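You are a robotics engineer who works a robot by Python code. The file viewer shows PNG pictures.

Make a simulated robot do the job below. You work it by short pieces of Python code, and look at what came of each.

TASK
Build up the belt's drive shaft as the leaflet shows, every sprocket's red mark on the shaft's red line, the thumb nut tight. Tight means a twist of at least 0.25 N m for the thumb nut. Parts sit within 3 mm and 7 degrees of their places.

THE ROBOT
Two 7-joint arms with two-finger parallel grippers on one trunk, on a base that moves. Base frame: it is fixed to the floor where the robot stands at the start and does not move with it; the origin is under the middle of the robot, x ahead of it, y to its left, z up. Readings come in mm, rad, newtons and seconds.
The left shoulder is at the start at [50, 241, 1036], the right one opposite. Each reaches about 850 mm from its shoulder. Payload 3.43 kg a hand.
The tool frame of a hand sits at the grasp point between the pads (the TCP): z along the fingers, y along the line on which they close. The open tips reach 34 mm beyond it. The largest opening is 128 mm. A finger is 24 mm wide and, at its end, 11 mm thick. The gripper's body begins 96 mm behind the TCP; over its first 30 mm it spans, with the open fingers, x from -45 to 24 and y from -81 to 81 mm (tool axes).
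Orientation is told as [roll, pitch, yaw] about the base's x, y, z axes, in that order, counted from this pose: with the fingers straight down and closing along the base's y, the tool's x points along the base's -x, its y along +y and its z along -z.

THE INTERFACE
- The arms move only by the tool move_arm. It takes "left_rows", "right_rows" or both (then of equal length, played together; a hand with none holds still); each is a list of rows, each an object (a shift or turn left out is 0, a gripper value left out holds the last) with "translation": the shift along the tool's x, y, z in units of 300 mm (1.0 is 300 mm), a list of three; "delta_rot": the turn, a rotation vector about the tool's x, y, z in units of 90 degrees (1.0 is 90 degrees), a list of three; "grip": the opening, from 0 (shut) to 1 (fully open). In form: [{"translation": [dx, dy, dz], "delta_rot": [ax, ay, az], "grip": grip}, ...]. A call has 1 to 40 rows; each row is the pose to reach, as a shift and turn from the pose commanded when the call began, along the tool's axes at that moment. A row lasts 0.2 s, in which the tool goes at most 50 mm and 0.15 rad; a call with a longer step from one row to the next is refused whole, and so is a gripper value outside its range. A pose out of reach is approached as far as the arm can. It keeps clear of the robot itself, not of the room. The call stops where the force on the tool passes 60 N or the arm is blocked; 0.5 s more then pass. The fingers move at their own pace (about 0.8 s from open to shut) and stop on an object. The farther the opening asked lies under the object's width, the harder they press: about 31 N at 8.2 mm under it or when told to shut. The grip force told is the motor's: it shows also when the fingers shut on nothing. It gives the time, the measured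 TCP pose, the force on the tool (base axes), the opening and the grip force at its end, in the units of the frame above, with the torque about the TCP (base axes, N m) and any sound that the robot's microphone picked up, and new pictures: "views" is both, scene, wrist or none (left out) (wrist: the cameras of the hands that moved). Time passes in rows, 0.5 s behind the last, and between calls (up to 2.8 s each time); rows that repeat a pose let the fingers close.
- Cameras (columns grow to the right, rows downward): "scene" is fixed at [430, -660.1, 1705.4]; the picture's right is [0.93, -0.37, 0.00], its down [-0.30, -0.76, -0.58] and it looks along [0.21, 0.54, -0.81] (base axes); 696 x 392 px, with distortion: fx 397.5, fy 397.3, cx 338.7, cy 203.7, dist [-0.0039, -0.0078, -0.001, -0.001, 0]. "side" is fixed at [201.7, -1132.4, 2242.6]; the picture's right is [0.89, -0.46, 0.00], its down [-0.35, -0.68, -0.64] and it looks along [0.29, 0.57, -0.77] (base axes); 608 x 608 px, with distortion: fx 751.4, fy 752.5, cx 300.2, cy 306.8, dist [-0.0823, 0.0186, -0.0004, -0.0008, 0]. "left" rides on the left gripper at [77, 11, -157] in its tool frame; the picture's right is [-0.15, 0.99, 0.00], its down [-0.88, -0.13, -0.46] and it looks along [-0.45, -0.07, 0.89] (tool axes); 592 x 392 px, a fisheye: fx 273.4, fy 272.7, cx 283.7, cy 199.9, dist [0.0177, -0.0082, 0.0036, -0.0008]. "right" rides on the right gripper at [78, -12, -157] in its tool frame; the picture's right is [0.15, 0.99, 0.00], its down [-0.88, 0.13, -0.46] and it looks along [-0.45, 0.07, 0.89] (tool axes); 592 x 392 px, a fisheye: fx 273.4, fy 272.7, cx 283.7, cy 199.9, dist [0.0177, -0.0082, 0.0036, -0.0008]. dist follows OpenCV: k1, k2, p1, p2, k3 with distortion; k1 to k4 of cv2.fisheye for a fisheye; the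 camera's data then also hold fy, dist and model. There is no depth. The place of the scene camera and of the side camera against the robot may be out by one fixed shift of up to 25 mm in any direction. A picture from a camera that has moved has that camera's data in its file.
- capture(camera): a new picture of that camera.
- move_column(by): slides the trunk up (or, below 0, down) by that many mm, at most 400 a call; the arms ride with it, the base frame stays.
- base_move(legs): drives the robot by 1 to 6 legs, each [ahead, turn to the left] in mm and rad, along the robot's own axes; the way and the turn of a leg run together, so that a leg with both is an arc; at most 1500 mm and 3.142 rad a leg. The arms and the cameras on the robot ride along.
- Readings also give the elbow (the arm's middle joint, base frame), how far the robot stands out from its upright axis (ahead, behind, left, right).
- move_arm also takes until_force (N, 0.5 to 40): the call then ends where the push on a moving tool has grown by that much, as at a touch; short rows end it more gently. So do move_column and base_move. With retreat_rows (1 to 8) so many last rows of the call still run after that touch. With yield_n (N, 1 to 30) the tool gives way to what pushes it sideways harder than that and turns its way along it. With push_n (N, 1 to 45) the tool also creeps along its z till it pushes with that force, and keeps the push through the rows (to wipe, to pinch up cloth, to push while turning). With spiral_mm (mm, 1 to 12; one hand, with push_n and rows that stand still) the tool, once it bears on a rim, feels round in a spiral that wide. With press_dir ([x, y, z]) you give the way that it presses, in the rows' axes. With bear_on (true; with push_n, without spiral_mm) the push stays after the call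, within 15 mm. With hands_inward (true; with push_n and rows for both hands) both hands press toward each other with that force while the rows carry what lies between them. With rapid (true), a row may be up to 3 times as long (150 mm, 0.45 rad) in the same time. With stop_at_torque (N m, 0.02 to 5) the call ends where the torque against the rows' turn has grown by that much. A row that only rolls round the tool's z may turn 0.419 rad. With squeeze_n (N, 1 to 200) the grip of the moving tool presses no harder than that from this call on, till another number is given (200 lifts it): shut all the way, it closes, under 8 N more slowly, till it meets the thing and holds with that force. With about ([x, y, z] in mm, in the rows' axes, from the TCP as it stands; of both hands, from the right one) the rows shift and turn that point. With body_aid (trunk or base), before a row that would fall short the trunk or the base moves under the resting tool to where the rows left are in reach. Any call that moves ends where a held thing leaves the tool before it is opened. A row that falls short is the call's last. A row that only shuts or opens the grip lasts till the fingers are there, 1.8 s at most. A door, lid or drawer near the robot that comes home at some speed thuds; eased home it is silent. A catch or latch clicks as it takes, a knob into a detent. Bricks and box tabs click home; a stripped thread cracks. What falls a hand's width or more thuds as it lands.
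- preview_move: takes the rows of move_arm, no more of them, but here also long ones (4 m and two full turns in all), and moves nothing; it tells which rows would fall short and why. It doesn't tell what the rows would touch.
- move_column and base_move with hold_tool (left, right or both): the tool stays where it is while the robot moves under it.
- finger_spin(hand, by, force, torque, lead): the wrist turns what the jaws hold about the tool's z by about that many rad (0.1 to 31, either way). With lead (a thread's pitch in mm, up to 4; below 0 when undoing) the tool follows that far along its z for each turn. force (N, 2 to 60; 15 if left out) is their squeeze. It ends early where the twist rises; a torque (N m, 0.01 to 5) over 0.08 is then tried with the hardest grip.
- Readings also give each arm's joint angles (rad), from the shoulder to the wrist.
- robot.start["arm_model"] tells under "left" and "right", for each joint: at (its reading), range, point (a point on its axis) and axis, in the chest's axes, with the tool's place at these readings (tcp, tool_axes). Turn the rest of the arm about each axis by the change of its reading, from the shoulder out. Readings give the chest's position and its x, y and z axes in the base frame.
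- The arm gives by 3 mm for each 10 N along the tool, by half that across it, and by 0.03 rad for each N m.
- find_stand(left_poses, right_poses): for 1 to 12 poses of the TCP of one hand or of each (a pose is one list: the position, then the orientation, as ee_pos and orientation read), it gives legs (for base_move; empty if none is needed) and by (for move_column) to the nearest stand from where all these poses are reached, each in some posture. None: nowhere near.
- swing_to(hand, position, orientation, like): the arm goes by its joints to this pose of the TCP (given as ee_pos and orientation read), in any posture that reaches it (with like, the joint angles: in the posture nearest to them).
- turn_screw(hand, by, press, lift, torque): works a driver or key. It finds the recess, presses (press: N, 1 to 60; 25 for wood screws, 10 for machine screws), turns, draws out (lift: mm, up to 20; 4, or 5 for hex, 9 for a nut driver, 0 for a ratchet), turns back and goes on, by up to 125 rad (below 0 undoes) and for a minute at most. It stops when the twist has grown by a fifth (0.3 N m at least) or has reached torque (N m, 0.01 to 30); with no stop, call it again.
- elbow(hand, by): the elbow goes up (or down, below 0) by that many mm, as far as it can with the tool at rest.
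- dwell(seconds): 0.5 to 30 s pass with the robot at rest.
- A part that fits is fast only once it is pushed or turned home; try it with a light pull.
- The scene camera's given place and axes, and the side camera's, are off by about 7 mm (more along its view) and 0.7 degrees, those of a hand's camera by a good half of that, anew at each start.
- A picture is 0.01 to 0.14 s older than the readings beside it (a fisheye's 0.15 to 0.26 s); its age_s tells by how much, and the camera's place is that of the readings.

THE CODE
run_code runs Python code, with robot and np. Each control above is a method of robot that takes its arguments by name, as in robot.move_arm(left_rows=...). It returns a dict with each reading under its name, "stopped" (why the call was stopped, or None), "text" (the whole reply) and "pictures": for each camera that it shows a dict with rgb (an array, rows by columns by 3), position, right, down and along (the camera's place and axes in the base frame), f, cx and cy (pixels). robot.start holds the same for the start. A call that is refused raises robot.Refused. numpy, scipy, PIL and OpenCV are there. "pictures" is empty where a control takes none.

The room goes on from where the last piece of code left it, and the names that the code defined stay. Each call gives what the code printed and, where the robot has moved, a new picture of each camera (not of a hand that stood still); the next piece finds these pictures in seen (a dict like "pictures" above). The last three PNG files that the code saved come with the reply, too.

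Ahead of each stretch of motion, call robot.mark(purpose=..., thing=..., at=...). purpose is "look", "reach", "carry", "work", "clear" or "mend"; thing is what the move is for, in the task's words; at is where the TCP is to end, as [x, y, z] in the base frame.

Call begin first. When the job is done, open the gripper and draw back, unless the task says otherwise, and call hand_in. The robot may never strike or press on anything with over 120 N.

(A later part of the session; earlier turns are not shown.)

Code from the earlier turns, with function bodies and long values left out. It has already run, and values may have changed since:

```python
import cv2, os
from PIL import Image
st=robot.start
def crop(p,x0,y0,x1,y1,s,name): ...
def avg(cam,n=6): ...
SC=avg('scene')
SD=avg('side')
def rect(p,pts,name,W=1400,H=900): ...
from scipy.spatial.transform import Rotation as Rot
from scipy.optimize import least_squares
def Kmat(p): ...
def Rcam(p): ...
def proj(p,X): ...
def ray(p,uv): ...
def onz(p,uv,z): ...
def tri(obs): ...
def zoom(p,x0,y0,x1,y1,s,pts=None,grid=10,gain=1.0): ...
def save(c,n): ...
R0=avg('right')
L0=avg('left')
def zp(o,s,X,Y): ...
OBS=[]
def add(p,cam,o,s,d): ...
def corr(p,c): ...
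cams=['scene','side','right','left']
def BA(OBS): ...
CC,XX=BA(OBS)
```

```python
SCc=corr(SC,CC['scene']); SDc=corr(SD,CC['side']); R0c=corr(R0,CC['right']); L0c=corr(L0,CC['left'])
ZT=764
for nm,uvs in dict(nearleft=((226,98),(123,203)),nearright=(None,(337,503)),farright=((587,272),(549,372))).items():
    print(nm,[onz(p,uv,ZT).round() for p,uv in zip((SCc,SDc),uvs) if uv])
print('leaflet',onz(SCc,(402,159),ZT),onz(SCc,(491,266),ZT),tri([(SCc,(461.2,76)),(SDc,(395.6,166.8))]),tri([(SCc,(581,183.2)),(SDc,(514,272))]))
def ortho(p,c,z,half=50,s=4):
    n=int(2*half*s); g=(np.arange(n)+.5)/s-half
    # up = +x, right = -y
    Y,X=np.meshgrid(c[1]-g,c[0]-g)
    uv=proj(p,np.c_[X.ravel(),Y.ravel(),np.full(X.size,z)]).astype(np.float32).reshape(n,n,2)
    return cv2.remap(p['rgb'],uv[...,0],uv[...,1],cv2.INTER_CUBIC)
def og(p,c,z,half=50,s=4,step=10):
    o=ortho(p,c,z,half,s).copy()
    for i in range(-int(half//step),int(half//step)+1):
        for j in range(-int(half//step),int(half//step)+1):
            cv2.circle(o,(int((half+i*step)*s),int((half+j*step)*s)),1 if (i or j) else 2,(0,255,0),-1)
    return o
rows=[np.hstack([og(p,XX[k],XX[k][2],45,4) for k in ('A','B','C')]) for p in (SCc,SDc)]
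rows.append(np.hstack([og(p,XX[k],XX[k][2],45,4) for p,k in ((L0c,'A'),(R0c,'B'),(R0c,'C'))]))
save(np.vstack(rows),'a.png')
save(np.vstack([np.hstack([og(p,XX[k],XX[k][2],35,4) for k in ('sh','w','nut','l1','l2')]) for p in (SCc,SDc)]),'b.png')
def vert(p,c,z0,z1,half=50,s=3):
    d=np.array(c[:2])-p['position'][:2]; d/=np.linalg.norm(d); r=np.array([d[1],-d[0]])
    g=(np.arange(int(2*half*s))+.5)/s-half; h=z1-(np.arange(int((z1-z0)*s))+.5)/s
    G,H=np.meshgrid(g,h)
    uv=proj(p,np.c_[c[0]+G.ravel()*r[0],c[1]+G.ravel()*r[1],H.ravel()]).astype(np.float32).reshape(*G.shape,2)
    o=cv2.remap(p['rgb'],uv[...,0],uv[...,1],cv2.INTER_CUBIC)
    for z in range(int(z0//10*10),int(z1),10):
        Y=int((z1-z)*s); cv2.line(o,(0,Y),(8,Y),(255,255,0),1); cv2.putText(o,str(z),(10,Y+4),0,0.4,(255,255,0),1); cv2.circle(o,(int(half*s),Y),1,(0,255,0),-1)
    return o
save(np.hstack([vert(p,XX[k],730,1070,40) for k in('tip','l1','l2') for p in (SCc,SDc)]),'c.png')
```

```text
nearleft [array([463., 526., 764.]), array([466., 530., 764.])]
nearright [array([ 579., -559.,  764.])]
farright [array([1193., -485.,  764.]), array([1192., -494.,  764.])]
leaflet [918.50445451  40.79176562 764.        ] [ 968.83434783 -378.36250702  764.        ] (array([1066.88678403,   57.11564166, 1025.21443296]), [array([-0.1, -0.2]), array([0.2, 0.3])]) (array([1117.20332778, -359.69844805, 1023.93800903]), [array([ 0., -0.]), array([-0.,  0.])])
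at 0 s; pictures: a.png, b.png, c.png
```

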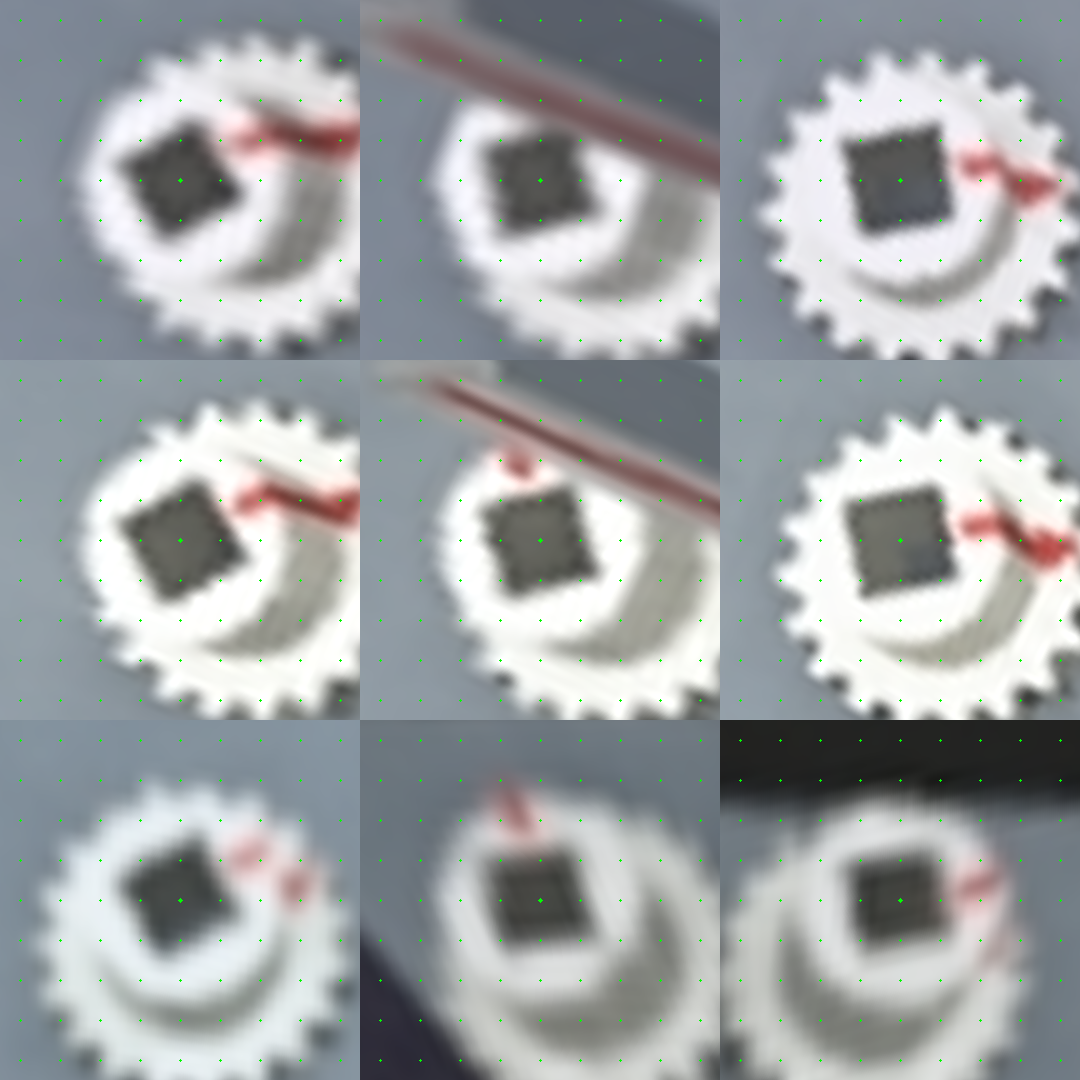

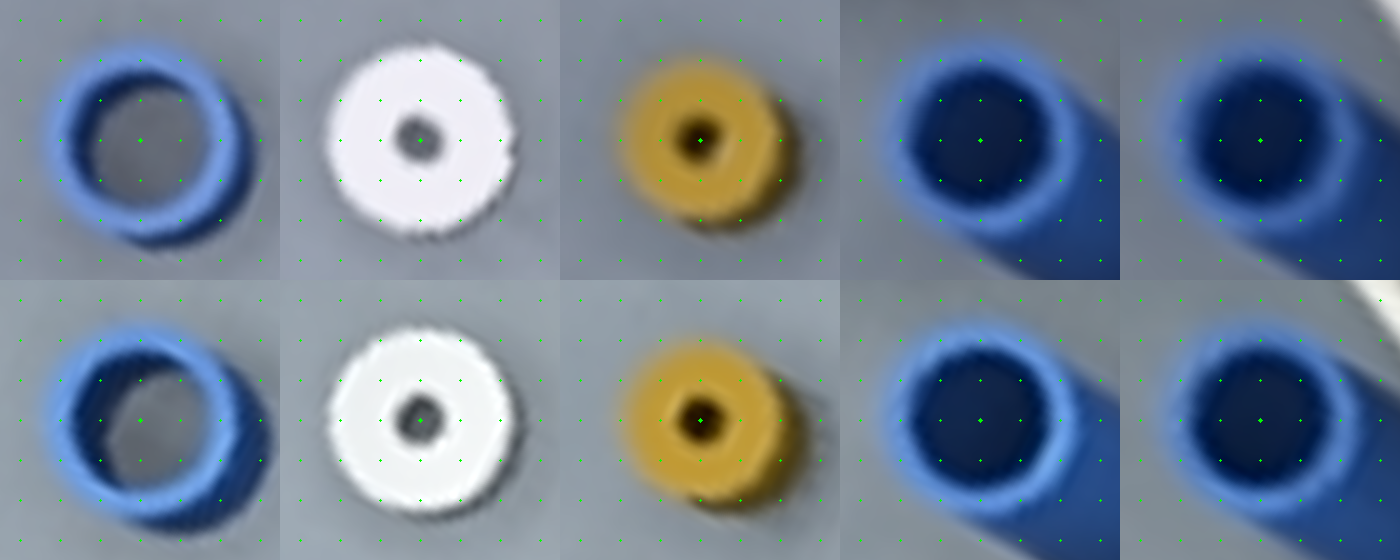

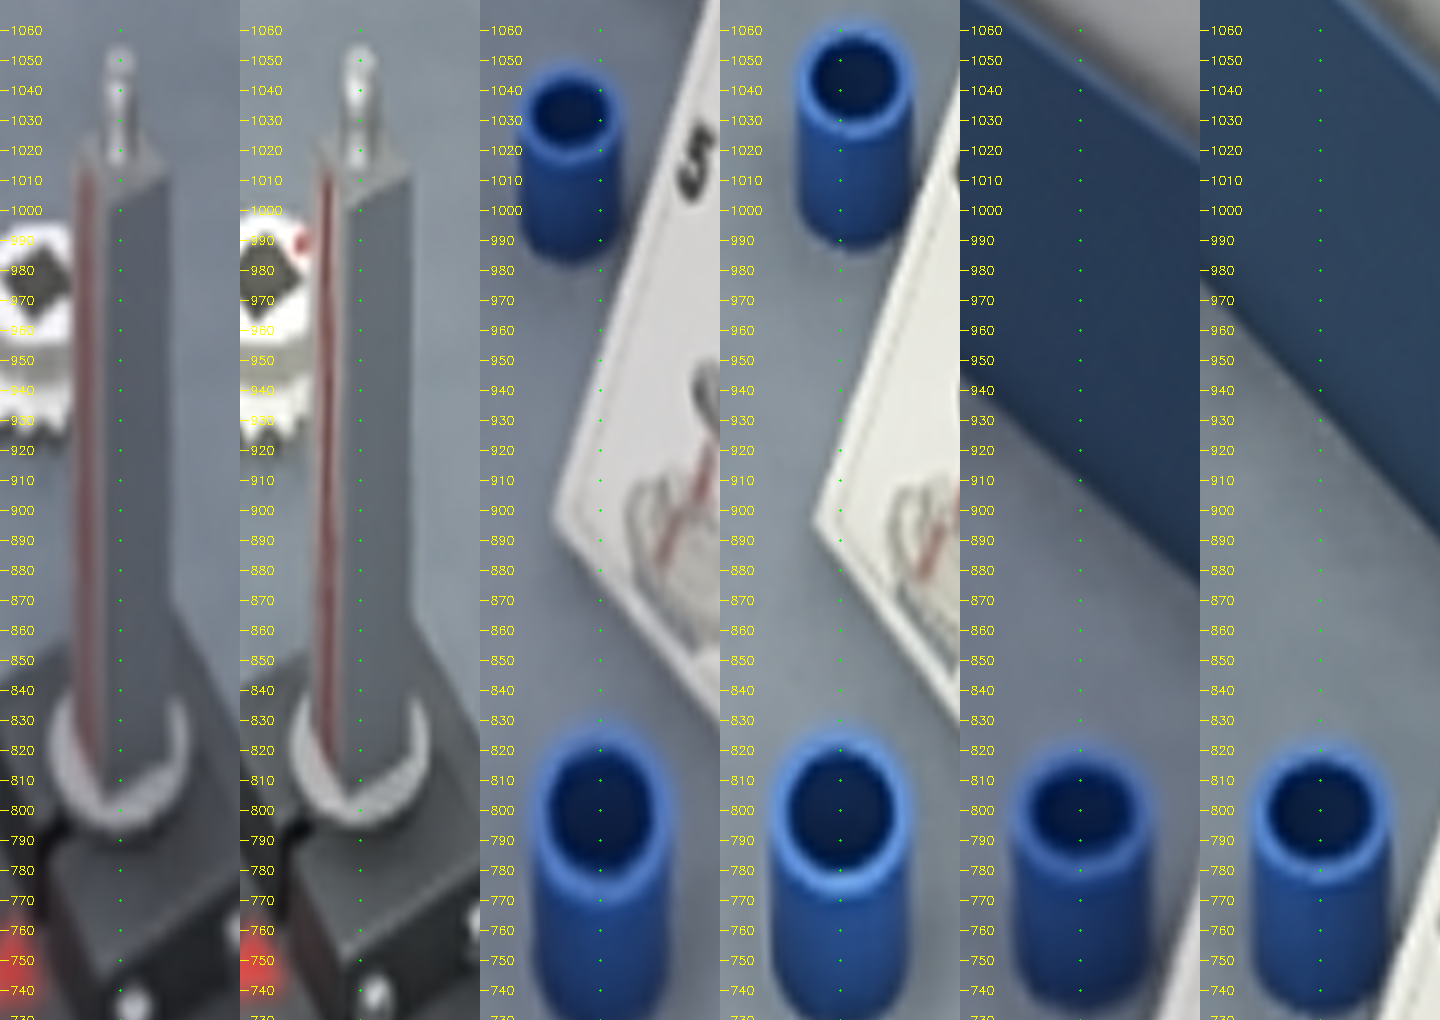

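```python
AM=st['arm_model']
R00=np.diag([-1.,1,-1])
def ori2R(o): return Rot.from_euler('xyz',o).as_matrix()@R00
def R2ori(R): return Rot.from_matrix(R@R00).as_euler('xyz')
def Rh(psi,th,top=True):
    # fingers point to azimuth psi, leaning th from the vertical; camera on top or below
    return ori2R(np.radians([0,th,psi+180])) if top else ori2R(np.radians([0,-th,psi]))
def rod(a,t):
    K=np.array([[0,-a[2],a[1]],[a[2],0,-a[0]],[-a[1],a[0],0]]); return np.eye(3)+np.sin(t)*K+(1-np.cos(t))*K@K
AMn={h:dict(ax=[np.array(a)/np.linalg.norm(a) for a in AM[h]['axis']],pt=np.array(AM[h]['point']),at=np.array(AM[h]['at']),rg=np.array(AM[h]['range']),tcp=np.array(AM[h]['tcp']),R=np.array(AM[h]['tool_axes']).T) for h in AM}
def fk(h,q):
    m=AMn[h]; R=np.eye(3); t=np.zeros(3); P=[];A=[]
    for i in range(7):
        P.append(R@m['pt'][i]+t); A.append(R@m['ax'][i])
        Ri=rod(m['ax'][i],q[i]-m['at'][i]); t=R@(m['pt'][i]-Ri@m['pt'][i])+t; R=R@Ri
    return R@m['tcp']+t,R@m['R'],np.array(P),np.array(A)
def ik(h,p,R,q0,it=80,null=0.05):
    m=AMn[h]; q=np.array(q0,float); mid=m['rg'].mean(1); hw=(m['rg'][:,1]-m['rg'][:,0])/2
    for k in range(it):
        x,Rx,P,A=fk(h,q); e=np.r_[(p-x)/300,Rot.from_matrix(R@Rx.T).as_rotvec()]
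        J=np.vstack([np.cross(A,x-P).T/300,A.T]); Ji=J.T@np.linalg.inv(J@J.T+1e-3*np.eye(6))
        u=(q-mid)/hw
        dq=Ji@e-(null if k<it-10 else 0)*(np.eye(7)-Ji@J)@(u**5*3)
        q=np.clip(q+dq*min(1,.3/(abs(dq).max()+1e-9)),m['rg'][:,0],m['rg'][:,1])
    x,Rx,P,A=fk(h,q)
    return q,np.linalg.norm(p-x)+300*Rot.from_matrix(R@Rx.T).magnitude(),P
rng=np.random.default_rng(0)
def best(h,p,R,chest,n=8):
    m=AMn[h]; out=[]
    for i in range(n):
        q0=np.r_[rng.uniform(0,1.8),rng.uniform(.2,1.2),rng.uniform(-1.2,.3),1.3,rng.uniform(-2.5,2.5),rng.uniform(-1.5,1.5),rng.uniform(-2.5,2.5)]
        q,e,P=ik(h,np.array(p)-chest,R,q0)
        out.append((e>1,-np.min(np.minimum(q-m['rg'][:,0],m['rg'][:,1]-q)),q,e,P))
    out.sort(key=lambda o:o[:2]); return out
def tcp_for(c,R,d=26): return np.array(c,float)-R[:,2]*d
chest=np.array([250,0,1190.])
S=np.array([708.2,10.2])
for nm,h,c,R in [('sh','right',(660,-349,775),Rh(0,45)),('shb','right',(660,-349,775),Rh(0,40,False)),
   ('top30','right',(*S,1075),Rh(30,45)),('bot30','right',(*S,835),Rh(30,45)),
   ('top30b','right',(*S,1075),Rh(30,40,False)),
   ('C70','right',(779,-401,785),Rh(70,45)),('top-25','right',(*S,1080),Rh(-25,45)),('bot-25','right',(*S,860),Rh(-25,45)),
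   ('C70b','right',(779,-401,785),Rh(70,40,False)),('top-25b','right',(*S,1080),Rh(-25,40,False)),('bot-25b','right',(*S,860),Rh(-25,40,False)),
   ('topd','right',(*S,1075),Rh(0,0)),('topd','left',(*S,1075),Rh(0,0)),('l2','left',(997,141,790),Rh(-10,45)),('A','left',(575,170,785),Rh(0,0))]:
    o=best(h,tcp_for(c,R),R,chest)
    seen_s=set()
    for b in o:
        sg=np.sign(b[2][5])
        if sg in seen_s: continue
        seen_s.add(sg); print(nm,h,round(b[3]),round(-b[1],2),b[2].round(2),(b[4][3]+chest).round())
print('wheels',tri([(R0,(308,42)),(L0,(224,55))]),tri([(R0,(381,57)),(L0,(299,42))]))
print('chest',tri([(R0,(461,29)),(L0,(208,10))]),tri([(R0,(461,29)),(SCc,(99,181))]))
```

```text
sh right 0 0.3 [ 0.7   1.44 -1.63  2.22 -0.19 -0.79 -1.43] [ 339. -546. 1143.]
sh right 0 0.14 [-0.46  0.17  0.32  2.22 -2.73  1.03 -0.17] [ 183. -300.  908.]
shb right 0 0.29 [ 0.08  1.4  -0.87  2.22  0.1  -0.79  1.39] [ 318. -544. 1125.]
shb right 0 0.05 [-0.25 -0.13  0.49  2.22 -2.81  1.32  2.65] [ 241. -209.  887.]
top30 right 0 0.28 [ 1.79  0.54 -1.51  2.24  1.08 -1.31 -1.86] [ 570. -382. 1251.]
top30 right 0 0.28 [ 1.91  0.53 -1.63  2.24 -2.03  1.21  1.34] [ 561. -382. 1282.]
bot30 right 0 0.42 [ 1.04  0.53 -1.64  2.09  0.27 -1.18 -1.9 ] [ 538. -382. 1048.]
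bot30 right 12 0.0 [ 0.96  0.54 -1.56  2.09 -2.86  1.2   1.17] [ 527. -382. 1031.]
top30b right 0 0.35 [ 1.81  0.51 -1.49  2.16  1.2  -1.34  1.21] [ 573. -374. 1257.]
top30b right 0 0.35 [ 1.94  0.51 -1.62  2.16 -1.89  1.23 -1.89] [ 563. -374. 1289.]
C70 right 0 0.72 [ 0.81  0.97 -0.95  0.81 -1.01  1.28 -1.73] [ 445. -487. 1067.]
C70 right 0 0.59 [ 0.65  0.86 -0.5   0.81  1.78 -1.42  1.47] [ 442. -470. 1035.]
top-25 right 0 0.31 [ 2.21 -0.09 -1.84  1.78  1.52 -1.63 -0.93] [ 549. -193. 1370.]
top-25 right 0 0.3 [ 2.24 -0.1  -1.86  1.78 -1.6   1.6   2.21] [ 544. -191. 1376.]
bot-25 right 0 0.25 [ 1.55 -0.16 -2.02  1.7  -2.21  1.7   2.41] [ 603. -175. 1175.]
bot-25 right 0 0.24 [ 1.48 -0.12 -1.96  1.7   0.85 -1.77 -0.79] [ 603. -185. 1153.]
C70b right 0 0.87 [ 1.09  1.04 -1.52  0.9  -0.76  1.12  1.42] [ 455. -498. 1111.]
C70b right 0 0.55 [ 0.61  0.82 -0.35  0.9   1.57 -1.46 -1.57] [ 439. -464. 1024.]
top-25b right 0 0.34 [ 2.23 -0.06 -1.84  1.75 -1.54  1.57 -0.99] [ 546. -204. 1375.]
top-25b right 231 0.0 [ 0.71 -0.4  -0.65  1.79 -0.97 -2.01  0.49] [ 495. -109.  988.]
bot-25b right 0 0.19 [ 1.36 -0.04 -1.8   1.71  0.78 -1.82  2.21] [ 601. -210. 1121.]
bot-25b right 0 0.01 [ 0.21 -0.39 -0.8   1.71  2.34  1.8  -2.18] [ 373. -110.  918.]
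topd right 0 0.43 [ 2.03  0.13 -1.74  1.35 -1.1   1.58  1.19] [ 579. -261. 1325.]
topd right 0 0.34 [ 1.94  0.14 -1.61  1.35  1.93 -1.66 -1.92] [ 589. -263. 1302.]
topd left 0 0.44 [ 2.05  0.19 -1.76  1.4  -1.09  1.57  1.17] [ 575.  280. 1329.]
topd left 0 0.35 [ 1.95  0.2  -1.62  1.41  1.93 -1.66 -1.93] [ 586.  283. 1303.]
l2 left 0 0.74 [ 1.21  0.34 -1.64  0.94  0.77 -0.58 -2.25] [ 579.  326. 1083.]
l2 left 0 0.51 [ 1.23  0.34 -1.69  0.94 -2.35  0.57  0.92] [ 581.  326. 1087.]
A left 0 0.33 [ 1.18  0.83 -1.67  2.18 -2.01  1.41  1.4 ] [ 506.  457. 1103.]
wheels (array([ 131.32994304, -130.04498943,  368.03667024]), [array([ 0. , -0.2]), array([0.1, 0.2])]) (array([129.11875734, 132.82390119, 374.76038485]), [array([-0. ,  0.1]), array([-0. , -0.1])])
chest (array([ 142.22384575,   -2.05040344, 1054.35114472]), [array([ 0.5, -1.8]), array([0.6, 2. ])]) (array([ 143.54555224,    3.74168901, 1045.2958103 ]), [array([-0.1,  1.4]), array([-1. ,  0.3])])
at 0 s; pictures: none, as the robot has not moved
```

```python
from scipy.spatial.transform import Slerp
from scipy.ndimage import gaussian_filter1d
last=dict(st)
def pose(h,r=None):
    r=r or last; return np.array(r[h+'_ee_pos'],float),ori2R(r[h+'_orientation'])
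def dense(p0,R0_,wps,vs=42.,ws=0.135,blend=0.8,ease=True):
    # wps: list of (pos,R,grip or None[,speed]); gives poses per row on a rounded path
    P=[p0];Rs=[R0_];G=[None];T=[0.]
    for w in wps:
        p=np.array(w[0],float); v=w[3] if len(w)>3 else vs
        d=max(np.linalg.norm(p-P[-1])/v,Rot.from_matrix(w[1]@Rs[-1].T).magnitude()/ws,1e-3)
        P.append(p);Rs.append(w[1]);G.append(w[2]);T.append(T[-1]+d)
    T=np.array(T); dt=0.02; pad=2*blend if ease else 0
    t=np.arange(-pad-3,T[-1]+pad+3,dt); tc=np.clip(t,0,T[-1])
    X=np.c_[[np.interp(tc,T,np.array(P)[:,i]) for i in range(3)]].T
    Q=Slerp(T,Rot.from_matrix(Rs))(tc).as_quat()
    for i in range(1,len(Q)):
        if Q[i]@Q[i-1]<0: Q[i]*=-1
    if blend>0: X=gaussian_filter1d(X,blend/dt,axis=0,mode='nearest',truncate=2); Q=gaussian_filter1d(Q,blend/dt,axis=0,mode='nearest',truncate=2)
    n=int(np.ceil(T[-1]+2*pad-0.3)); n=max(n,1); ts=np.linspace(-pad,T[-1]+pad,n+1)[1:]
    out=[]
    for tt in ts:
        i=int(round((tt-t[0])/dt)); k=min(max(np.searchsorted(T,tt),1),len(T)-1)
        out.append((X[i],Rot.from_quat(Q[i]).as_matrix(),G[k]))
    out[-1]=(P[-1],Rs[-1],G[-1]); return out
def torows(p0,R0_,poses):
    rows=[]
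    for p,R,g in poses:
        r=dict(translation=(R0_.T@(np.array(p)-p0)/300).tolist(),delta_rot=(Rot.from_matrix(R0_.T@R).as_rotvec()/(np.pi/2)).tolist())
        if g is not None: r['grip']=float(np.clip(g/128,0,1))
        rows.append(r)
    return rows
def prev(h,wps,off=np.zeros(3)):
    p0,R0_=pose(h)
    r=robot.preview_move(**{h+'_rows':torows(p0,R0_,[(np.array(w[0])-off,w[1],None) for w in wps])})
    return r
def sim(h,wps,off,q=None,show=True):
    p0,R0_=pose(h); p0=p0+off; q=np.array(last[h+'_joint angles']) if q is None else q; ch=np.array(last['chest position'])+off
    for w in wps:
        em=0
        for p,R,g in dense(p0,R0_,[(w[0],w[1],None)],blend=0):
            q,e,P=ik(h,p-ch,R,q,it=14); em=max(em,e)
        p0,R0_=np.array(w[0],float),w[1]
        print(p0.round(),round(em),q.round(2),(P[3]+ch).round())
off=np.array([210,0,120.])
def W(c,R,d=26): return (tcp_for(c,R,d),R,None)
for top,th in ((True,45),(False,38)):
    Ra=Rh(20,th,top); Rc=Rh(98,th,top); Rp=Rh(5,th,top)
    wps=[W((660,-349,860),Ra),W((660,-349,772),Ra),W((670,-250,1000),Ra),W((*S,1075),Ra),W((*S,832),Ra),W((660,-20,860),Ra),W((680,-200,880),Rh(50,th,top)),W((779,-401,860),Rc),W((779,-401,785),Rc),W((750,-300,1000),Rh(60,th,top)),W((*S,1085),Rp),W((*S,862),Rp)]
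    print(top); sim('right',wps,off); r=prev('right',wps,off); print(r['text'])
print(r.keys())
```

```text
True
[ 643. -355.  878.] 0 [ 1.31  1.68 -1.76  2.23 -2.21  0.47  0.52] [ 244. -551. 1157.]
[ 643. -355.  790.] 1 [ 1.1   1.52 -1.83  2.07 -2.86  0.3   1.09] [ 287. -549. 1137.]
[ 653. -256. 1018.] 0 [ 1.4   1.47 -1.27  2.43 -1.97  1.04  0.73] [ 310. -547. 1154.]
[ 691.    4. 1093.] 0 [ 1.79  0.43 -1.43  2.06 -2.04  1.47  1.31] [ 542. -351. 1223.]
[691.   4. 850.] 0 [ 1.41  0.39 -1.89  2.01 -2.7   1.22  1.61] [ 549. -341. 1103.]
[643. -26. 878.] 0 [ 1.44  0.5  -1.88  2.26 -2.71  1.35  1.64] [ 538. -372. 1113.]
[ 668. -214.  898.] 0 [ 1.57  1.34 -1.9   2.13 -1.67  0.51 -0.11] [ 349. -538. 1150.]
[ 782. -419.  878.] 50 [ 1.38  0.57 -1.57  0.03 -0.83  1.88 -2.2 ] [ 527. -391. 1105.]
[ 782. -419.  803.] 68 [ 1.26  0.56 -1.53  0.03 -0.82  1.78 -2.26] [ 520. -388. 1073.]
[ 741. -316. 1018.] 1801 [-1.15 -0.4  -2.57  0.03 -2.4   1.54 -3.  ] [  -4. -109. 1057.]
[ 690.    9. 1103.] 2122 [ 0.7  -0.4  -0.67  2.09  1.8   2.01 -0.24] [ 453. -108.  953.]
[690.   9. 880.] 57 [ 0.17 -0.28 -0.65  1.97  2.64  1.55  0.38] [ 324. -143.  869.]
right hand would fall short: row 8, 9, 10, 11 (row 8: the arm is stretched; short by 30.0 mm and 0.105 rad; another posture of the arm reaches the last pose; with body_aid the robot looks for a place from which the rows are in reach)
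False
[ 645. -354.  880.] 0 [ 1.46  1.63 -1.8   2.21 -2.03  0.66 -2.74] [ 261. -551. 1152.]
[ 645. -354.  792.] 0 [ 1.2   1.5  -1.83  2.07 -2.4   0.45 -2.45] [ 297. -548. 1136.]
[ 655. -255. 1020.] 0 [ 1.53  1.38 -1.32  2.35 -1.83  1.19 -2.46] [ 339. -541. 1158.]
[ 693.    5. 1095.] 0 [ 1.9   0.4  -1.49  1.94 -1.84  1.42 -1.9 ] [ 537. -343. 1252.]
[693.   5. 852.] 0 [ 1.52  0.35 -1.91  1.95 -2.46  1.15 -1.59] [ 556. -330. 1135.]
[645. -25. 880.] 0 [ 1.56  0.46 -1.9   2.2  -2.47  1.27 -1.53] [ 545. -362. 1148.]
[ 670. -212.  900.] 47 [ 1.74  1.26 -2.01  2.11 -1.66  0.64 -3.  ] [ 373. -530. 1167.]
[ 781. -417.  880.] 697 [ 1.33  0.6  -0.83  0.19 -1.61  1.84 -3.  ] [ 519. -405. 1106.]
[ 781. -417.  805.] 717 [ 1.18  0.63 -0.81  0.27 -1.57  1.74 -3.  ] [ 505. -411. 1070.]
[ 742. -314. 1020.] 639 [ 0.89  0.96 -0.39  1.58 -1.55  1.61 -3.  ] [ 414. -490. 1056.]
[ 692.    9. 1105.] 152 [ 1.86  0.26 -1.41  1.86 -1.91  1.67 -1.66] [ 551. -301. 1245.]
[692.   9. 882.] 0 [ 1.66  0.2  -1.94  1.92 -2.3   1.32 -1.3 ] [ 567. -284. 1176.]
right hand would fall short: row 7, 8, 9, 10, 11, 12 (row 7: joint 7 at its end (1 is at the shoulder); short by 7.0 mm and 0.017 rad; another posture of the arm reaches the last pose; with body_aid the robot looks for a place from which the rows are in reach)
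dict_keys(['stopped', 'text', 'right hand would fall short', 'pictures'])
at 0 s; pictures: scene, side
```

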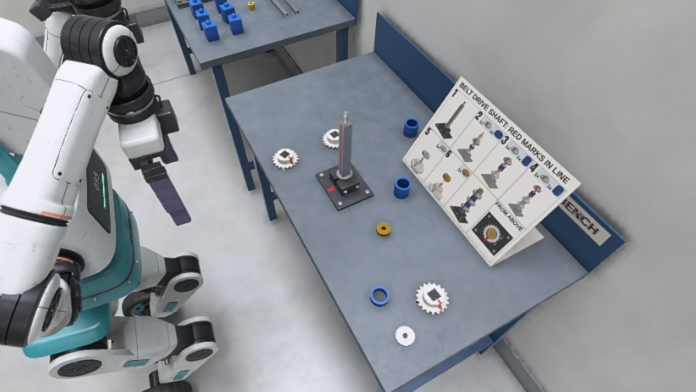

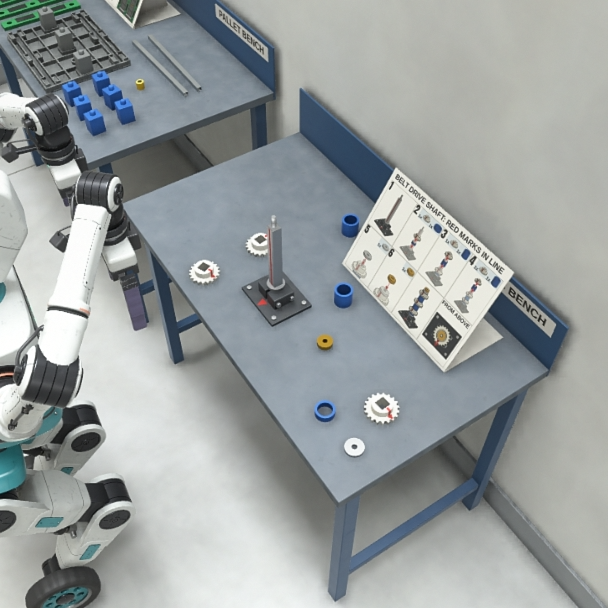

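```python
def Ry(yaw): return ori2R(np.radians([0,0,yaw]))
off=np.array([250,0,90.]); th=45; top=True
Ra=Rh(35,th); Rb=Rh(35,th); Rc=Rh(85,th); Rp=Rh(-10,th); Rl=Rh(20,th)
wps=[W((660,-349,860),Ra),W((660,-349,772),Ra),W((670,-250,1000),Ra),W((*S,1075),Rb),W((*S,832),Rb),W((660,-25,860),Rb),W((680,-200,880),Rh(50,th,top)),W((779,-401,860),Rc),W((779,-401,785),Rc),W((750,-300,1000),Rh(60,th,top)),W((*S,1085),Rp),W((*S,862),Rp),W((660,20,890),Rp),W((700,-100,890),Rl),W((857,-75,790),Rl),W((800,-60,1090),Rl),W((*S,1090),Rl),W((*S,900),Rl)]
sim('right',wps,off); print(prev('right',wps,off)['text'])
wps=[W((660,-349,860),Ra),W((675,-458,860),Ry(-100)),W((675,-458,770),Ry(-100)),W((*S,1080),Ry(-90)),W((750,-178,770),Ry(-90)),W((*S,1080),Ry(-90))]
sim('right',wps,off); print(prev('right',wps,off)['text'])
wps=[W((600,300,1000),Ry(114)),W((575,170,785),Ry(114)),W((*S,1090),Ry(0)),W((*S,940),Ry(0)),W((*S,1090),Ry(0)),W((995,140,800),Ry(0)),W((*S,1090),Ry(0)),W((749,195,785),Ry(0)),W((*S,1090),Ry(170))]
sim('left',wps,off); print(prev('left',wps,off)['text'])
```

```text
[ 645. -360.  878.] 0 [ 1.4   1.84 -1.74  2.21 -1.41  0.53 -0.44] [ 235. -544. 1134.]
[ 645. -360.  790.] 0 [ 1.19  1.69 -1.85  2.08 -1.44  0.23 -0.54] [ 280. -551. 1128.]
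[ 655. -261. 1018.] 0 [ 1.39  1.65 -1.14  2.42 -1.52  0.95  0.21] [ 295. -551. 1136.]
[ 693.   -0. 1093.] 0 [ 1.77  0.55 -1.28  2.16 -1.88  1.39  1.04] [ 567. -387. 1186.]
[693.  -0. 850.] 0 [ 1.3   0.58 -1.71  2.19 -2.66  1.13  1.24] [ 559. -395. 1053.]
[645. -36. 878.] 0 [ 1.29  0.72 -1.66  2.43 -2.65  1.24  1.25] [ 536. -430. 1058.]
[ 668. -214.  898.] 0 [ 1.35  1.48 -1.58  2.3  -1.69  0.63 -0.07] [ 347. -547. 1116.]
[ 777. -419.  878.] 0 [ 1.33  0.99 -1.41  0.74 -0.85  1.6  -1.78] [ 481. -490. 1085.]
[ 777. -419.  803.] 0 [ 1.19  0.88 -1.41  0.54 -0.83  1.56 -1.95] [ 499. -467. 1051.]
[ 741. -316. 1018.] 0 [ 1.47  1.39 -1.27  1.74 -1.04  1.17 -0.75] [ 374. -542. 1125.]
[ 690.   13. 1103.] 0 [ 2.15  0.11 -1.59  1.89 -1.74  1.72  1.9 ] [ 559. -255. 1297.]
[690.  13. 880.] 0 [ 1.84 -0.06 -2.04  1.97 -2.14  1.52  2.31] [ 599. -206. 1200.]
[642.  23. 908.] 0 [ 1.88 -0.11 -1.93  2.07 -2.04  1.65  2.39] [ 594. -189. 1212.]
[ 683. -106.  908.] 0 [ 1.88  0.76 -2.12  2.45 -2.54  1.12  1.67] [ 528. -442. 1189.]
[840. -81. 808.] 0 [ 1.39  0.59 -1.82  1.74 -2.58  0.85  1.28] [ 563. -396. 1073.]
[ 783.  -66. 1108.] 0 [ 1.92  0.63 -1.48  1.94 -1.86  1.31  1.04] [ 545. -407. 1218.]
[ 691.    4. 1108.] 0 [ 2.05  0.43 -1.49  2.11 -1.82  1.42  1.41] [ 556. -353. 1262.]
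[691.   4. 918.] 0 [ 1.73  0.37 -1.87  2.24 -2.41  1.32  1.72] [ 592. -336. 1168.]
right hand would fall short: row 11, 12, 13, 14, 17, 18 (row 11: joint 6, 7 at its end (1 is at the shoulder); short by 129.0 mm and 1.937 rad; another posture of the arm reaches the last pose; with body_aid the robot looks for a place from which the rows are in reach)
[ 645. -360.  878.] 0 [ 1.4   1.84 -1.74  2.21 -1.41  0.53 -0.44] [ 235. -544. 1134.]
[ 675. -458.  886.] 0 [ 1.41  1.35 -1.39  1.69 -1.6   1.59 -1.06] [ 386. -539. 1116.]
[ 675. -458.  796.] 0 [ 1.25  1.32 -1.48  1.65 -1.67  1.36 -1.06] [ 392. -536. 1098.]
[ 708.   10. 1106.] 0 [ 2.11  0.09 -1.65  1.2  -1.06  1.73 -0.44] [ 567. -249. 1284.]
[ 750. -178.  796.] 0 [ 1.57  0.6  -1.87  1.55 -1.56  1.27 -0.62] [ 567. -399. 1120.]
[ 708.   10. 1106.] 0 [ 2.11  0.09 -1.65  1.2  -1.06  1.73 -0.44] [ 567. -249. 1284.]
every row is in reach
[ 600.  300. 1026.] 0 [ 2.2   1.2  -1.81  2.11 -1.19  1.75 -0.23] [ 408.  523. 1200.]
[575. 170. 811.] 0 [ 1.58  0.83 -1.88  2.26 -1.77  1.33  0.31] [ 524.  457. 1122.]
[ 708.   10. 1116.] 0 [ 2.11  0.14 -1.63  1.23 -1.07  1.76 -2.02] [ 566.  266. 1285.]
[708.  10. 966.] 0 [ 1.91  0.21 -1.78  1.49 -1.23  1.47 -1.91] [ 591.  286. 1225.]
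[ 708.   10. 1116.] 0 [ 2.14  0.14 -1.67  1.23 -1.04  1.74 -2.03] [ 562.  266. 1291.]
[995. 140. 826.] 104 [ 1.48 -0.13 -1.73  0.03 -1.38  1.44 -2.98] [ 603.  182. 1095.]
[ 708.   10. 1116.] 1030 [ 0.43 -0.4  -1.96  0.03 -1.77  1.33 -3.  ] [410. 103. 871.]
[749. 195. 811.] 1753 [ 0.92 -0.4  -1.92  0.03 -1.78  1.54 -3.  ] [516. 103. 952.]
[ 708.   10. 1116.] 1062 [ 1.89 -0.4  -1.71  0.03 -1.69  2.01 -0.8 ] [ 564.  102. 1211.]
left hand would fall short: row 6, 7 (row 6: joint 4 at its end (1 is at the shoulder); short by 151.0 mm and 0.0 rad; another posture of the arm reaches the last pose; with body_aid the robot looks for a place from which the rows are in reach)
at 0 s; pictures: scene, side
```

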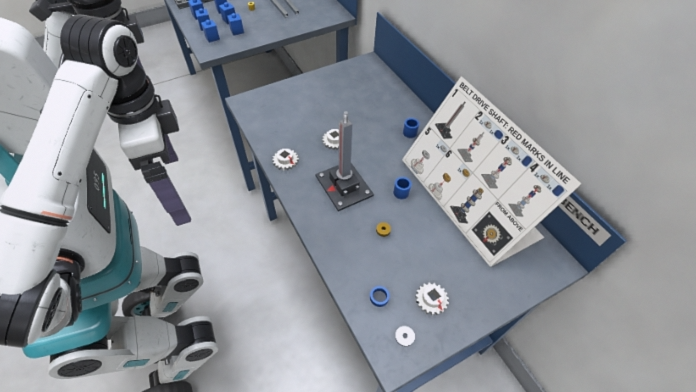

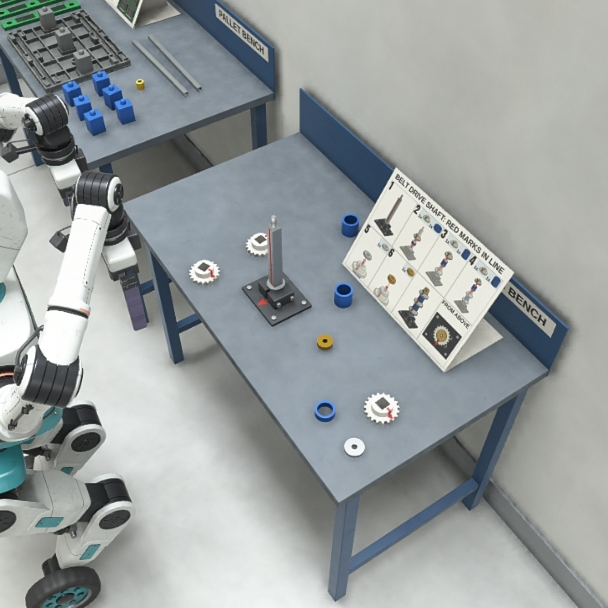

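```python
for th in (40,45):
  for off in ([250,0,90.],[250,0,130.],[235,0,60.]):
    for pa in (35,60):
      off=np.array(off)
      Ra=Rh(pa,th); Rb=Rh(35,th); Rc=Rh(85,th); Rp=Rh(-10,th); Rl=Rh(20,th)
      wps=[W((660,-349,860),Ra),W((660,-349,772),Ra),W((670,-250,1000),Ra),W((*S,1075),Rb),W((*S,832),Rb),W((660,-25,860),Rb),W((680,-200,900),Rh(50,th,top)),W((779,-401,860),Rc),W((779,-401,785),Rc),W((750,-300,1000),Rh(60,th,top)),W((*S,1085),Rp),W((*S,862),Rp),W((660,20,890),Rp),W((700,-100,890),Rl),W((857,-75,790),Rl),W((800,-60,1090),Rl),W((*S,1090),Rl),W((*S,900),Rl)]
      print(th,off,pa,prev('right',wps,off)['text'][:150])
save(zoom(SD,0,85,160,340,4),'a.png'); save(zoom(SC,70,50,210,235,5),'b.png')
```

```text
40 [250.   0.  90.] 35 right hand would fall short: row 11, 12, 13, 14, 17, 18 (row 11: joint 6, 7 at its end (1 is at the shoulder); short by 130.0 mm and 1.955 rad; anothe
40 [250.   0.  90.] 60 right hand would fall short: row 11, 12, 13, 14, 17, 18 (row 11: joint 6, 7 at its end (1 is at the shoulder); short by 130.0 mm and 1.955 rad; anothe
40 [250.   0. 130.] 35 right hand would fall short: row 11, 12, 13, 14, 17 (row 11: joint 6, 7 at its end (1 is at the shoulder); short by 123.0 mm and 1.85 rad; another pos
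40 [250.   0. 130.] 60 right hand would fall short: row 11, 12, 13, 14, 17 (row 11: joint 6, 7 at its end (1 is at the shoulder); short by 123.0 mm and 1.85 rad; another pos
40 [235.   0.  60.] 35 right hand would fall short: row 11, 12, 13, 14, 17, 18 (row 11: joint 6, 7 at its end (1 is at the shoulder); short by 142.0 mm and 2.112 rad; anothe
40 [235.   0.  60.] 60 right hand would fall short: row 11, 12, 13, 14, 17, 18 (row 11: joint 6, 7 at its end (1 is at the shoulder); short by 142.0 mm and 2.112 rad; anothe
45 [250.   0.  90.] 35 right hand would fall short: row 11, 12, 13, 14, 17, 18 (row 11: joint 6, 7 at its end (1 is at the shoulder); short by 129.0 mm and 1.937 rad; anothe
45 [250.   0.  90.] 60 right hand would fall short: row 11, 12, 13, 14, 17, 18 (row 11: joint 6, 7 at its end (1 is at the shoulder); short by 129.0 mm and 1.937 rad; anothe
45 [250.   0. 130.] 35 right hand would fall short: row 11, 12, 13, 14 (row 11: joint 6, 7 at its end (1 is at the shoulder); short by 123.0 mm and 1.85 rad; another posture
45 [250.   0. 130.] 60 right hand would fall short: row 11, 12, 13, 14 (row 11: joint 6, 7 at its end (1 is at the shoulder); short by 123.0 mm and 1.85 rad; another posture
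45 [235.   0.  60.] 35 right hand would fall short: row 11, 12, 13, 14, 17, 18 (row 11: joint 6, 7 at its end (1 is at the shoulder); short by 143.0 mm and 2.129 rad; anothe
45 [235.   0.  60.] 60 right hand would fall short: row 11, 12, 13, 14, 17, 18 (row 11: joint 6, 7 at its end (1 is at the shoulder); short by 143.0 mm and 2.129 rad; anothe
at 0 s; pictures: scene, side, a.png, b.png
```

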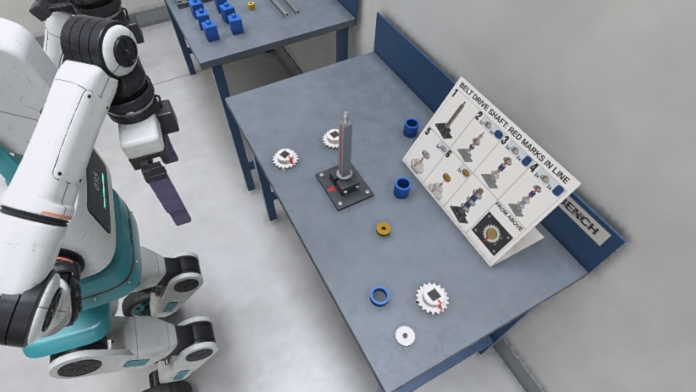

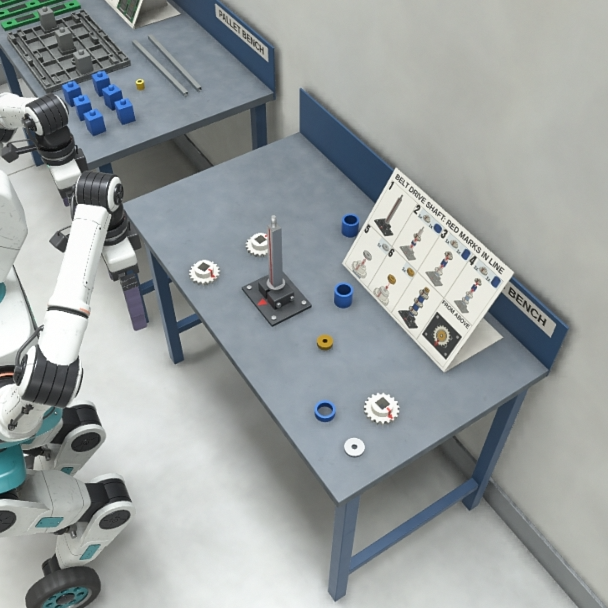

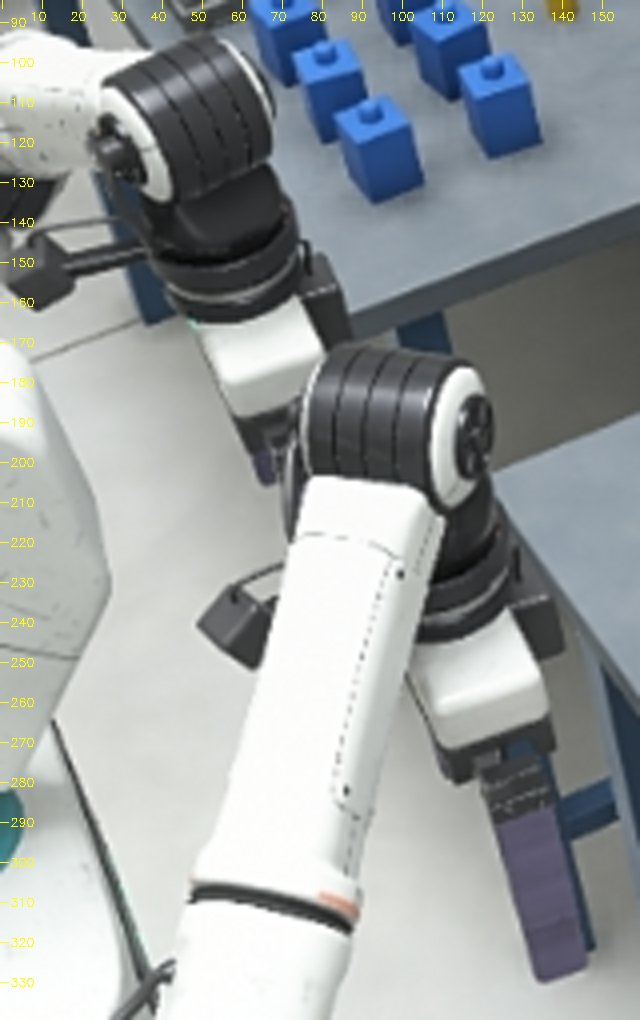

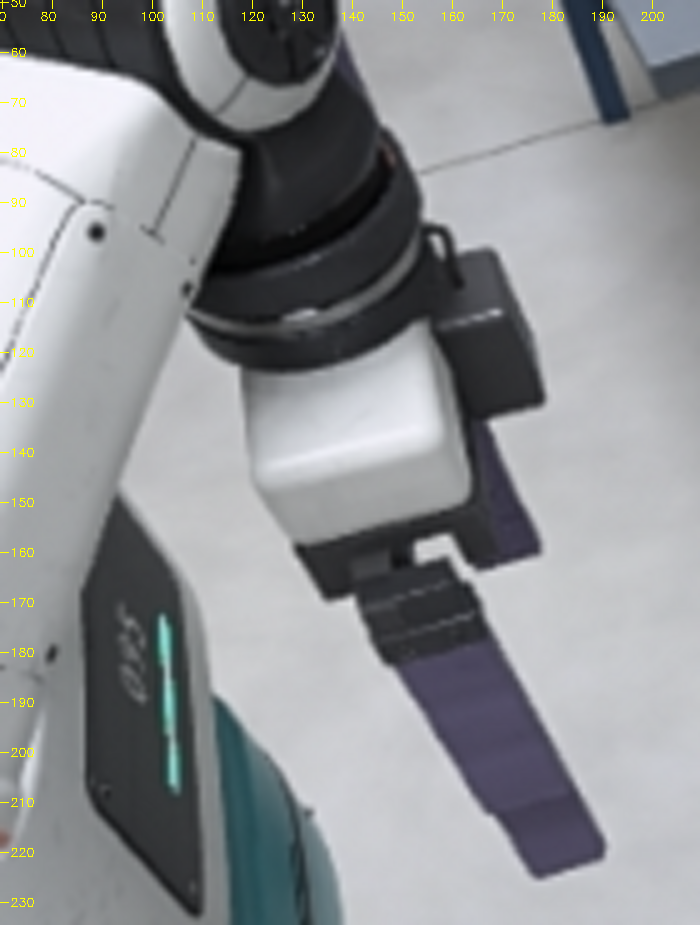

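```python
def torows(p0,R0_,poses):
    rows=[]; pv=np.zeros(3)
    for p,R,g in poses:
        v=Rot.from_matrix(R0_.T@R).as_rotvec(); n=np.linalg.norm(v)
        if n>1:
            v2=v/n*(n-2*np.pi)
            if np.linalg.norm(v2-pv)<np.linalg.norm(v-pv): v=v2
        pv=v
        r=dict(translation=(R0_.T@(np.array(p)-p0)/300).tolist(),delta_rot=(v/(np.pi/2)).tolist())
        if g is not None: r['grip']=float(np.clip(g/128,0,1))
        rows.append(r)
    return rows
for th in (42,):
  for off in ([250,0,90.],[250,0,120.],[235,0,70.]):
    for pa in (35,60):
      off=np.array(off)
      Ra=Rh(pa,th); Rb=Rh(35,th); Rc=Rh(85,th); Rp=Rh(-10,th); Rl=Rh(20,th)
      wps=[W((660,-349,860),Ra),W((660,-349,772),Ra),W((670,-250,1000),Ra),W((*S,1075),Rb),W((*S,832),Rb),W((660,-25,860),Rb),W((680,-200,900),Rh(50,th,top)),W((779,-401,860),Rc),W((779,-401,785),Rc),W((750,-300,1000),Rh(60,th,top)),W((*S,1085),Rp),W((*S,862),Rp),W((660,20,890),Rp),W((700,-100,890),Rl),W((857,-75,790),Rl),W((800,-60,1090),Rl),W((*S,1090),Rl),W((*S,900),Rl)]
      print(th,off,pa,prev('right',wps,off)['text'][:150])
    Rl2=Rh(-10,40,False); Rl3=Rh(-30,40,False)
    wps=[W((600,300,1000),Ry(114)),W((575,170,785),Ry(114)),W((*S,1090),Ry(0)),W((*S,940),Ry(0)),W((*S,1090),Ry(0)),W((900,140,900),Rl2),W((995,140,795),Rl2),W((*S,1100),Rl3),W((*S,980),Rl3),W((749,195,785),Ry(0)),W((*S,1090),Ry(170))]
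    print(prev('left',wps,off)['text'])
sim('left',wps,np.array([250,0,100.]))
```

```text
42 [250.   0.  90.] 35 right hand would fall short: row 11, 12, 13, 14, 17, 18 (row 11: the arm would meet the other arm; short by 69.0 mm and 0.244 rad; another posture of 
42 [250.   0.  90.] 60 right hand would fall short: row 11, 12, 13, 14, 17, 18 (row 11: the arm would meet the other arm; short by 70.0 mm and 0.262 rad; another posture of 
every row is in reach
42 [250.   0. 120.] 35 right hand would fall short: row 11, 12, 17 (row 11: the arm would meet the other arm; short by 64.0 mm and 0.227 rad; another posture of the arm reac
42 [250.   0. 120.] 60 right hand would fall short: row 11, 12, 17 (row 11: the arm would meet the other arm; short by 64.0 mm and 0.227 rad; another posture of the arm reac
every row is in reach
42 [235.   0.  70.] 35 right hand would fall short: row 11, 12, 13, 14, 17, 18 (row 11: the arm would meet the other arm; short by 70.0 mm and 0.262 rad; another posture of 
42 [235.   0.  70.] 60 right hand would fall short: row 11, 12, 13, 14, 17, 18 (row 11: the arm would meet the other arm; short by 70.0 mm and 0.262 rad; another posture of 
every row is in reach
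[ 600.  300. 1026.] 0 [ 2.18  1.21 -1.81  2.13 -1.22  1.74 -0.23] [ 408.  524. 1206.]
[575. 170. 811.] 0 [ 1.54  0.82 -1.89  2.25 -1.8   1.33  0.31] [ 524.  456. 1124.]
[ 708.   10. 1116.] 0 [ 2.09  0.15 -1.63  1.26 -1.08  1.75 -2.01] [ 568.  269. 1290.]
[708.  10. 966.] 0 [ 1.89  0.21 -1.78  1.5  -1.25  1.46 -1.9 ] [ 593.  287. 1229.]
[ 708.   10. 1116.] 0 [ 2.12  0.15 -1.66  1.26 -1.05  1.73 -2.02] [ 565.  269. 1296.]
[884. 143. 920.] 0 [ 1.71  0.62 -1.88  1.66 -2.11  0.93 -2.03] [ 561.  406. 1168.]
[979. 143. 815.] 0 [ 1.45  0.35 -1.85  1.01 -2.02  0.66 -2.33] [ 595.  330. 1094.]
[ 694.   19. 1120.] 0 [ 2.07  0.57 -1.5   2.08 -1.65  1.29 -2.06] [ 538.  392. 1267.]
[ 694.   19. 1000.] 0 [ 1.87  0.57 -1.7   2.23 -2.02  1.18 -1.86] [ 560.  393. 1213.]
[749. 195. 811.] 0 [ 1.53  0.65 -1.79  1.57 -1.6   1.32 -2.22] [ 557.  414. 1121.]
[ 708.   10. 1116.] 0 [ 2.18  0.14 -1.77  1.26 -0.96  1.67  0.91] [ 555.  266. 1312.]
at 0 s; pictures: scene, side
```

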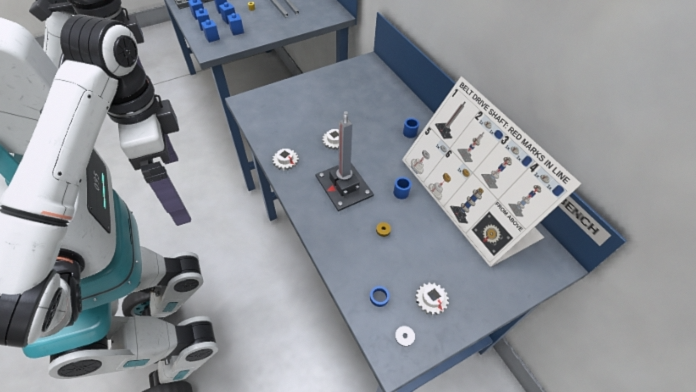

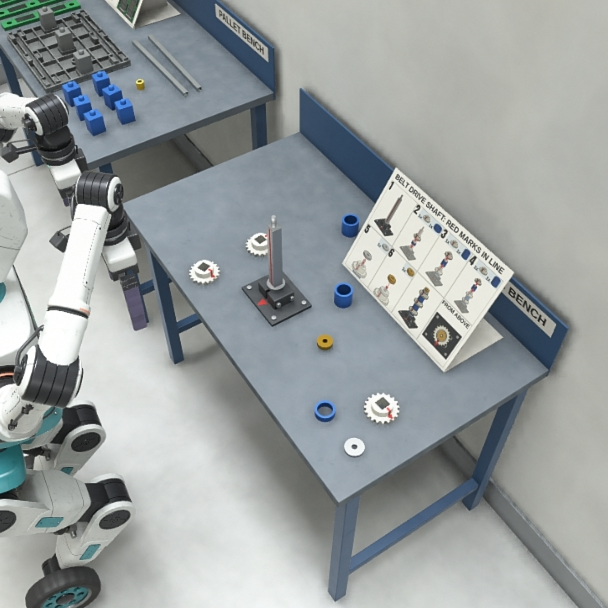

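```python
def upd(r,show=True):
    for k,v in r.items():
        if k!='pictures': last[k]=v
    if show: print(r['text'])
    return r
robot.mark(purpose='reach',thing='short spacer',at=[573,-185,1297])
upd(robot.move_column(by=100),False)
r=upd(robot.base_move(legs=[[250,0]]))
R1=avg('right'); L1=avg('left')
```

```text
time: 3.5
left_ee_pos: [555.1, 55.1, 1299.2]
left_orientation: [-0.002, 0.004, 0.003]
left_force: [0.2, -0.7, 0.5]
left_wrist_torque: [0.0, 0.1, 0.02]
left_grip_width: 128.1
left_finger_force: 0.0
left_joint angles: [2.576, 0.272, -1.564, 1.318, -0.63, 2.011, -1.862]
left_elbow: [466.1, 303.5, 1392.6]
right_ee_pos: [580.5, -183.6, 1296.2]
right_orientation: [0.002, 0.003, 0.001]
right_force: [1.1, -0.1, -0.5]
right_wrist_torque: [-0.02, 0.06, -0.02]
right_grip_width: 128.2
right_finger_force: 0.1
right_joint angles: [2.779, 0.546, -1.95, 1.435, -0.597, 2.012, -2.227]
right_elbow: [409.4, -384.6, 1389.0]
trunk travel left (down, up): [-307.0, 94.0]
robot x, y, heading: [252.8, 1.3, 0.001]
stands out: [376.0, 280.0, 366.0, 459.0]
chest position: [253.4, 0.4, 1135.7]
chest axes: [[1.0, 0.0, -0.0024], [0.0, 1.0, 0.0], [0.0024, 0.0, 1.0]]
at 3 s; pictures: scene, right, left, side
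```

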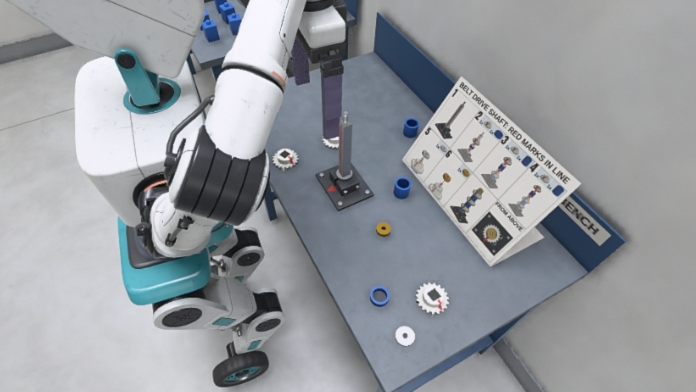

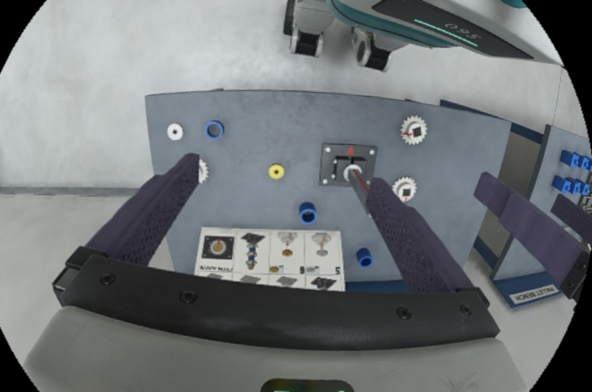

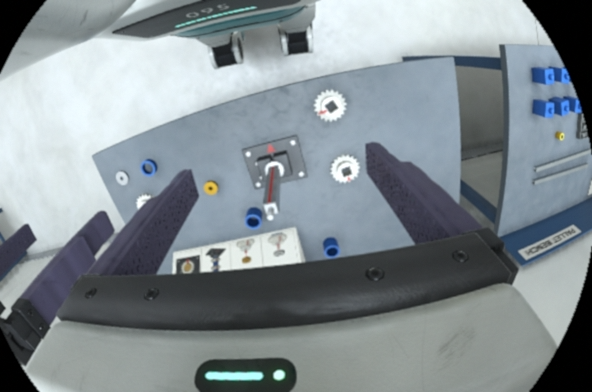

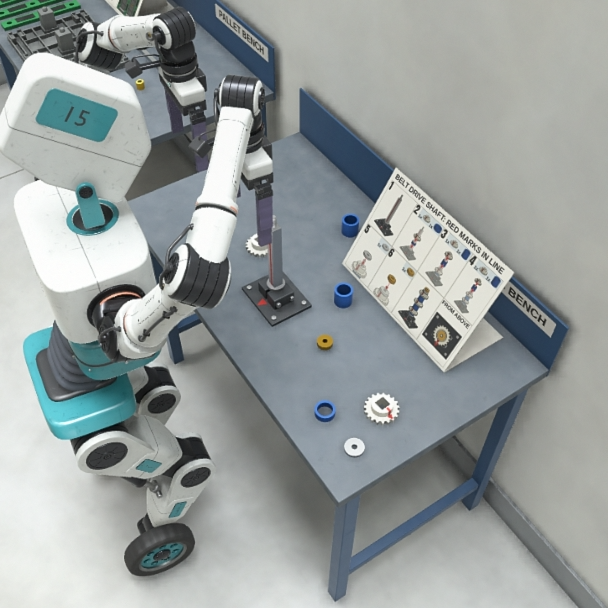

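```python
save(zoom(R1,160,110,430,275,5),'a.png'); save(zoom(L1,105,85,370,265,5),'b.png')
```

```text
at 3 s; pictures: a.png, b.png
```

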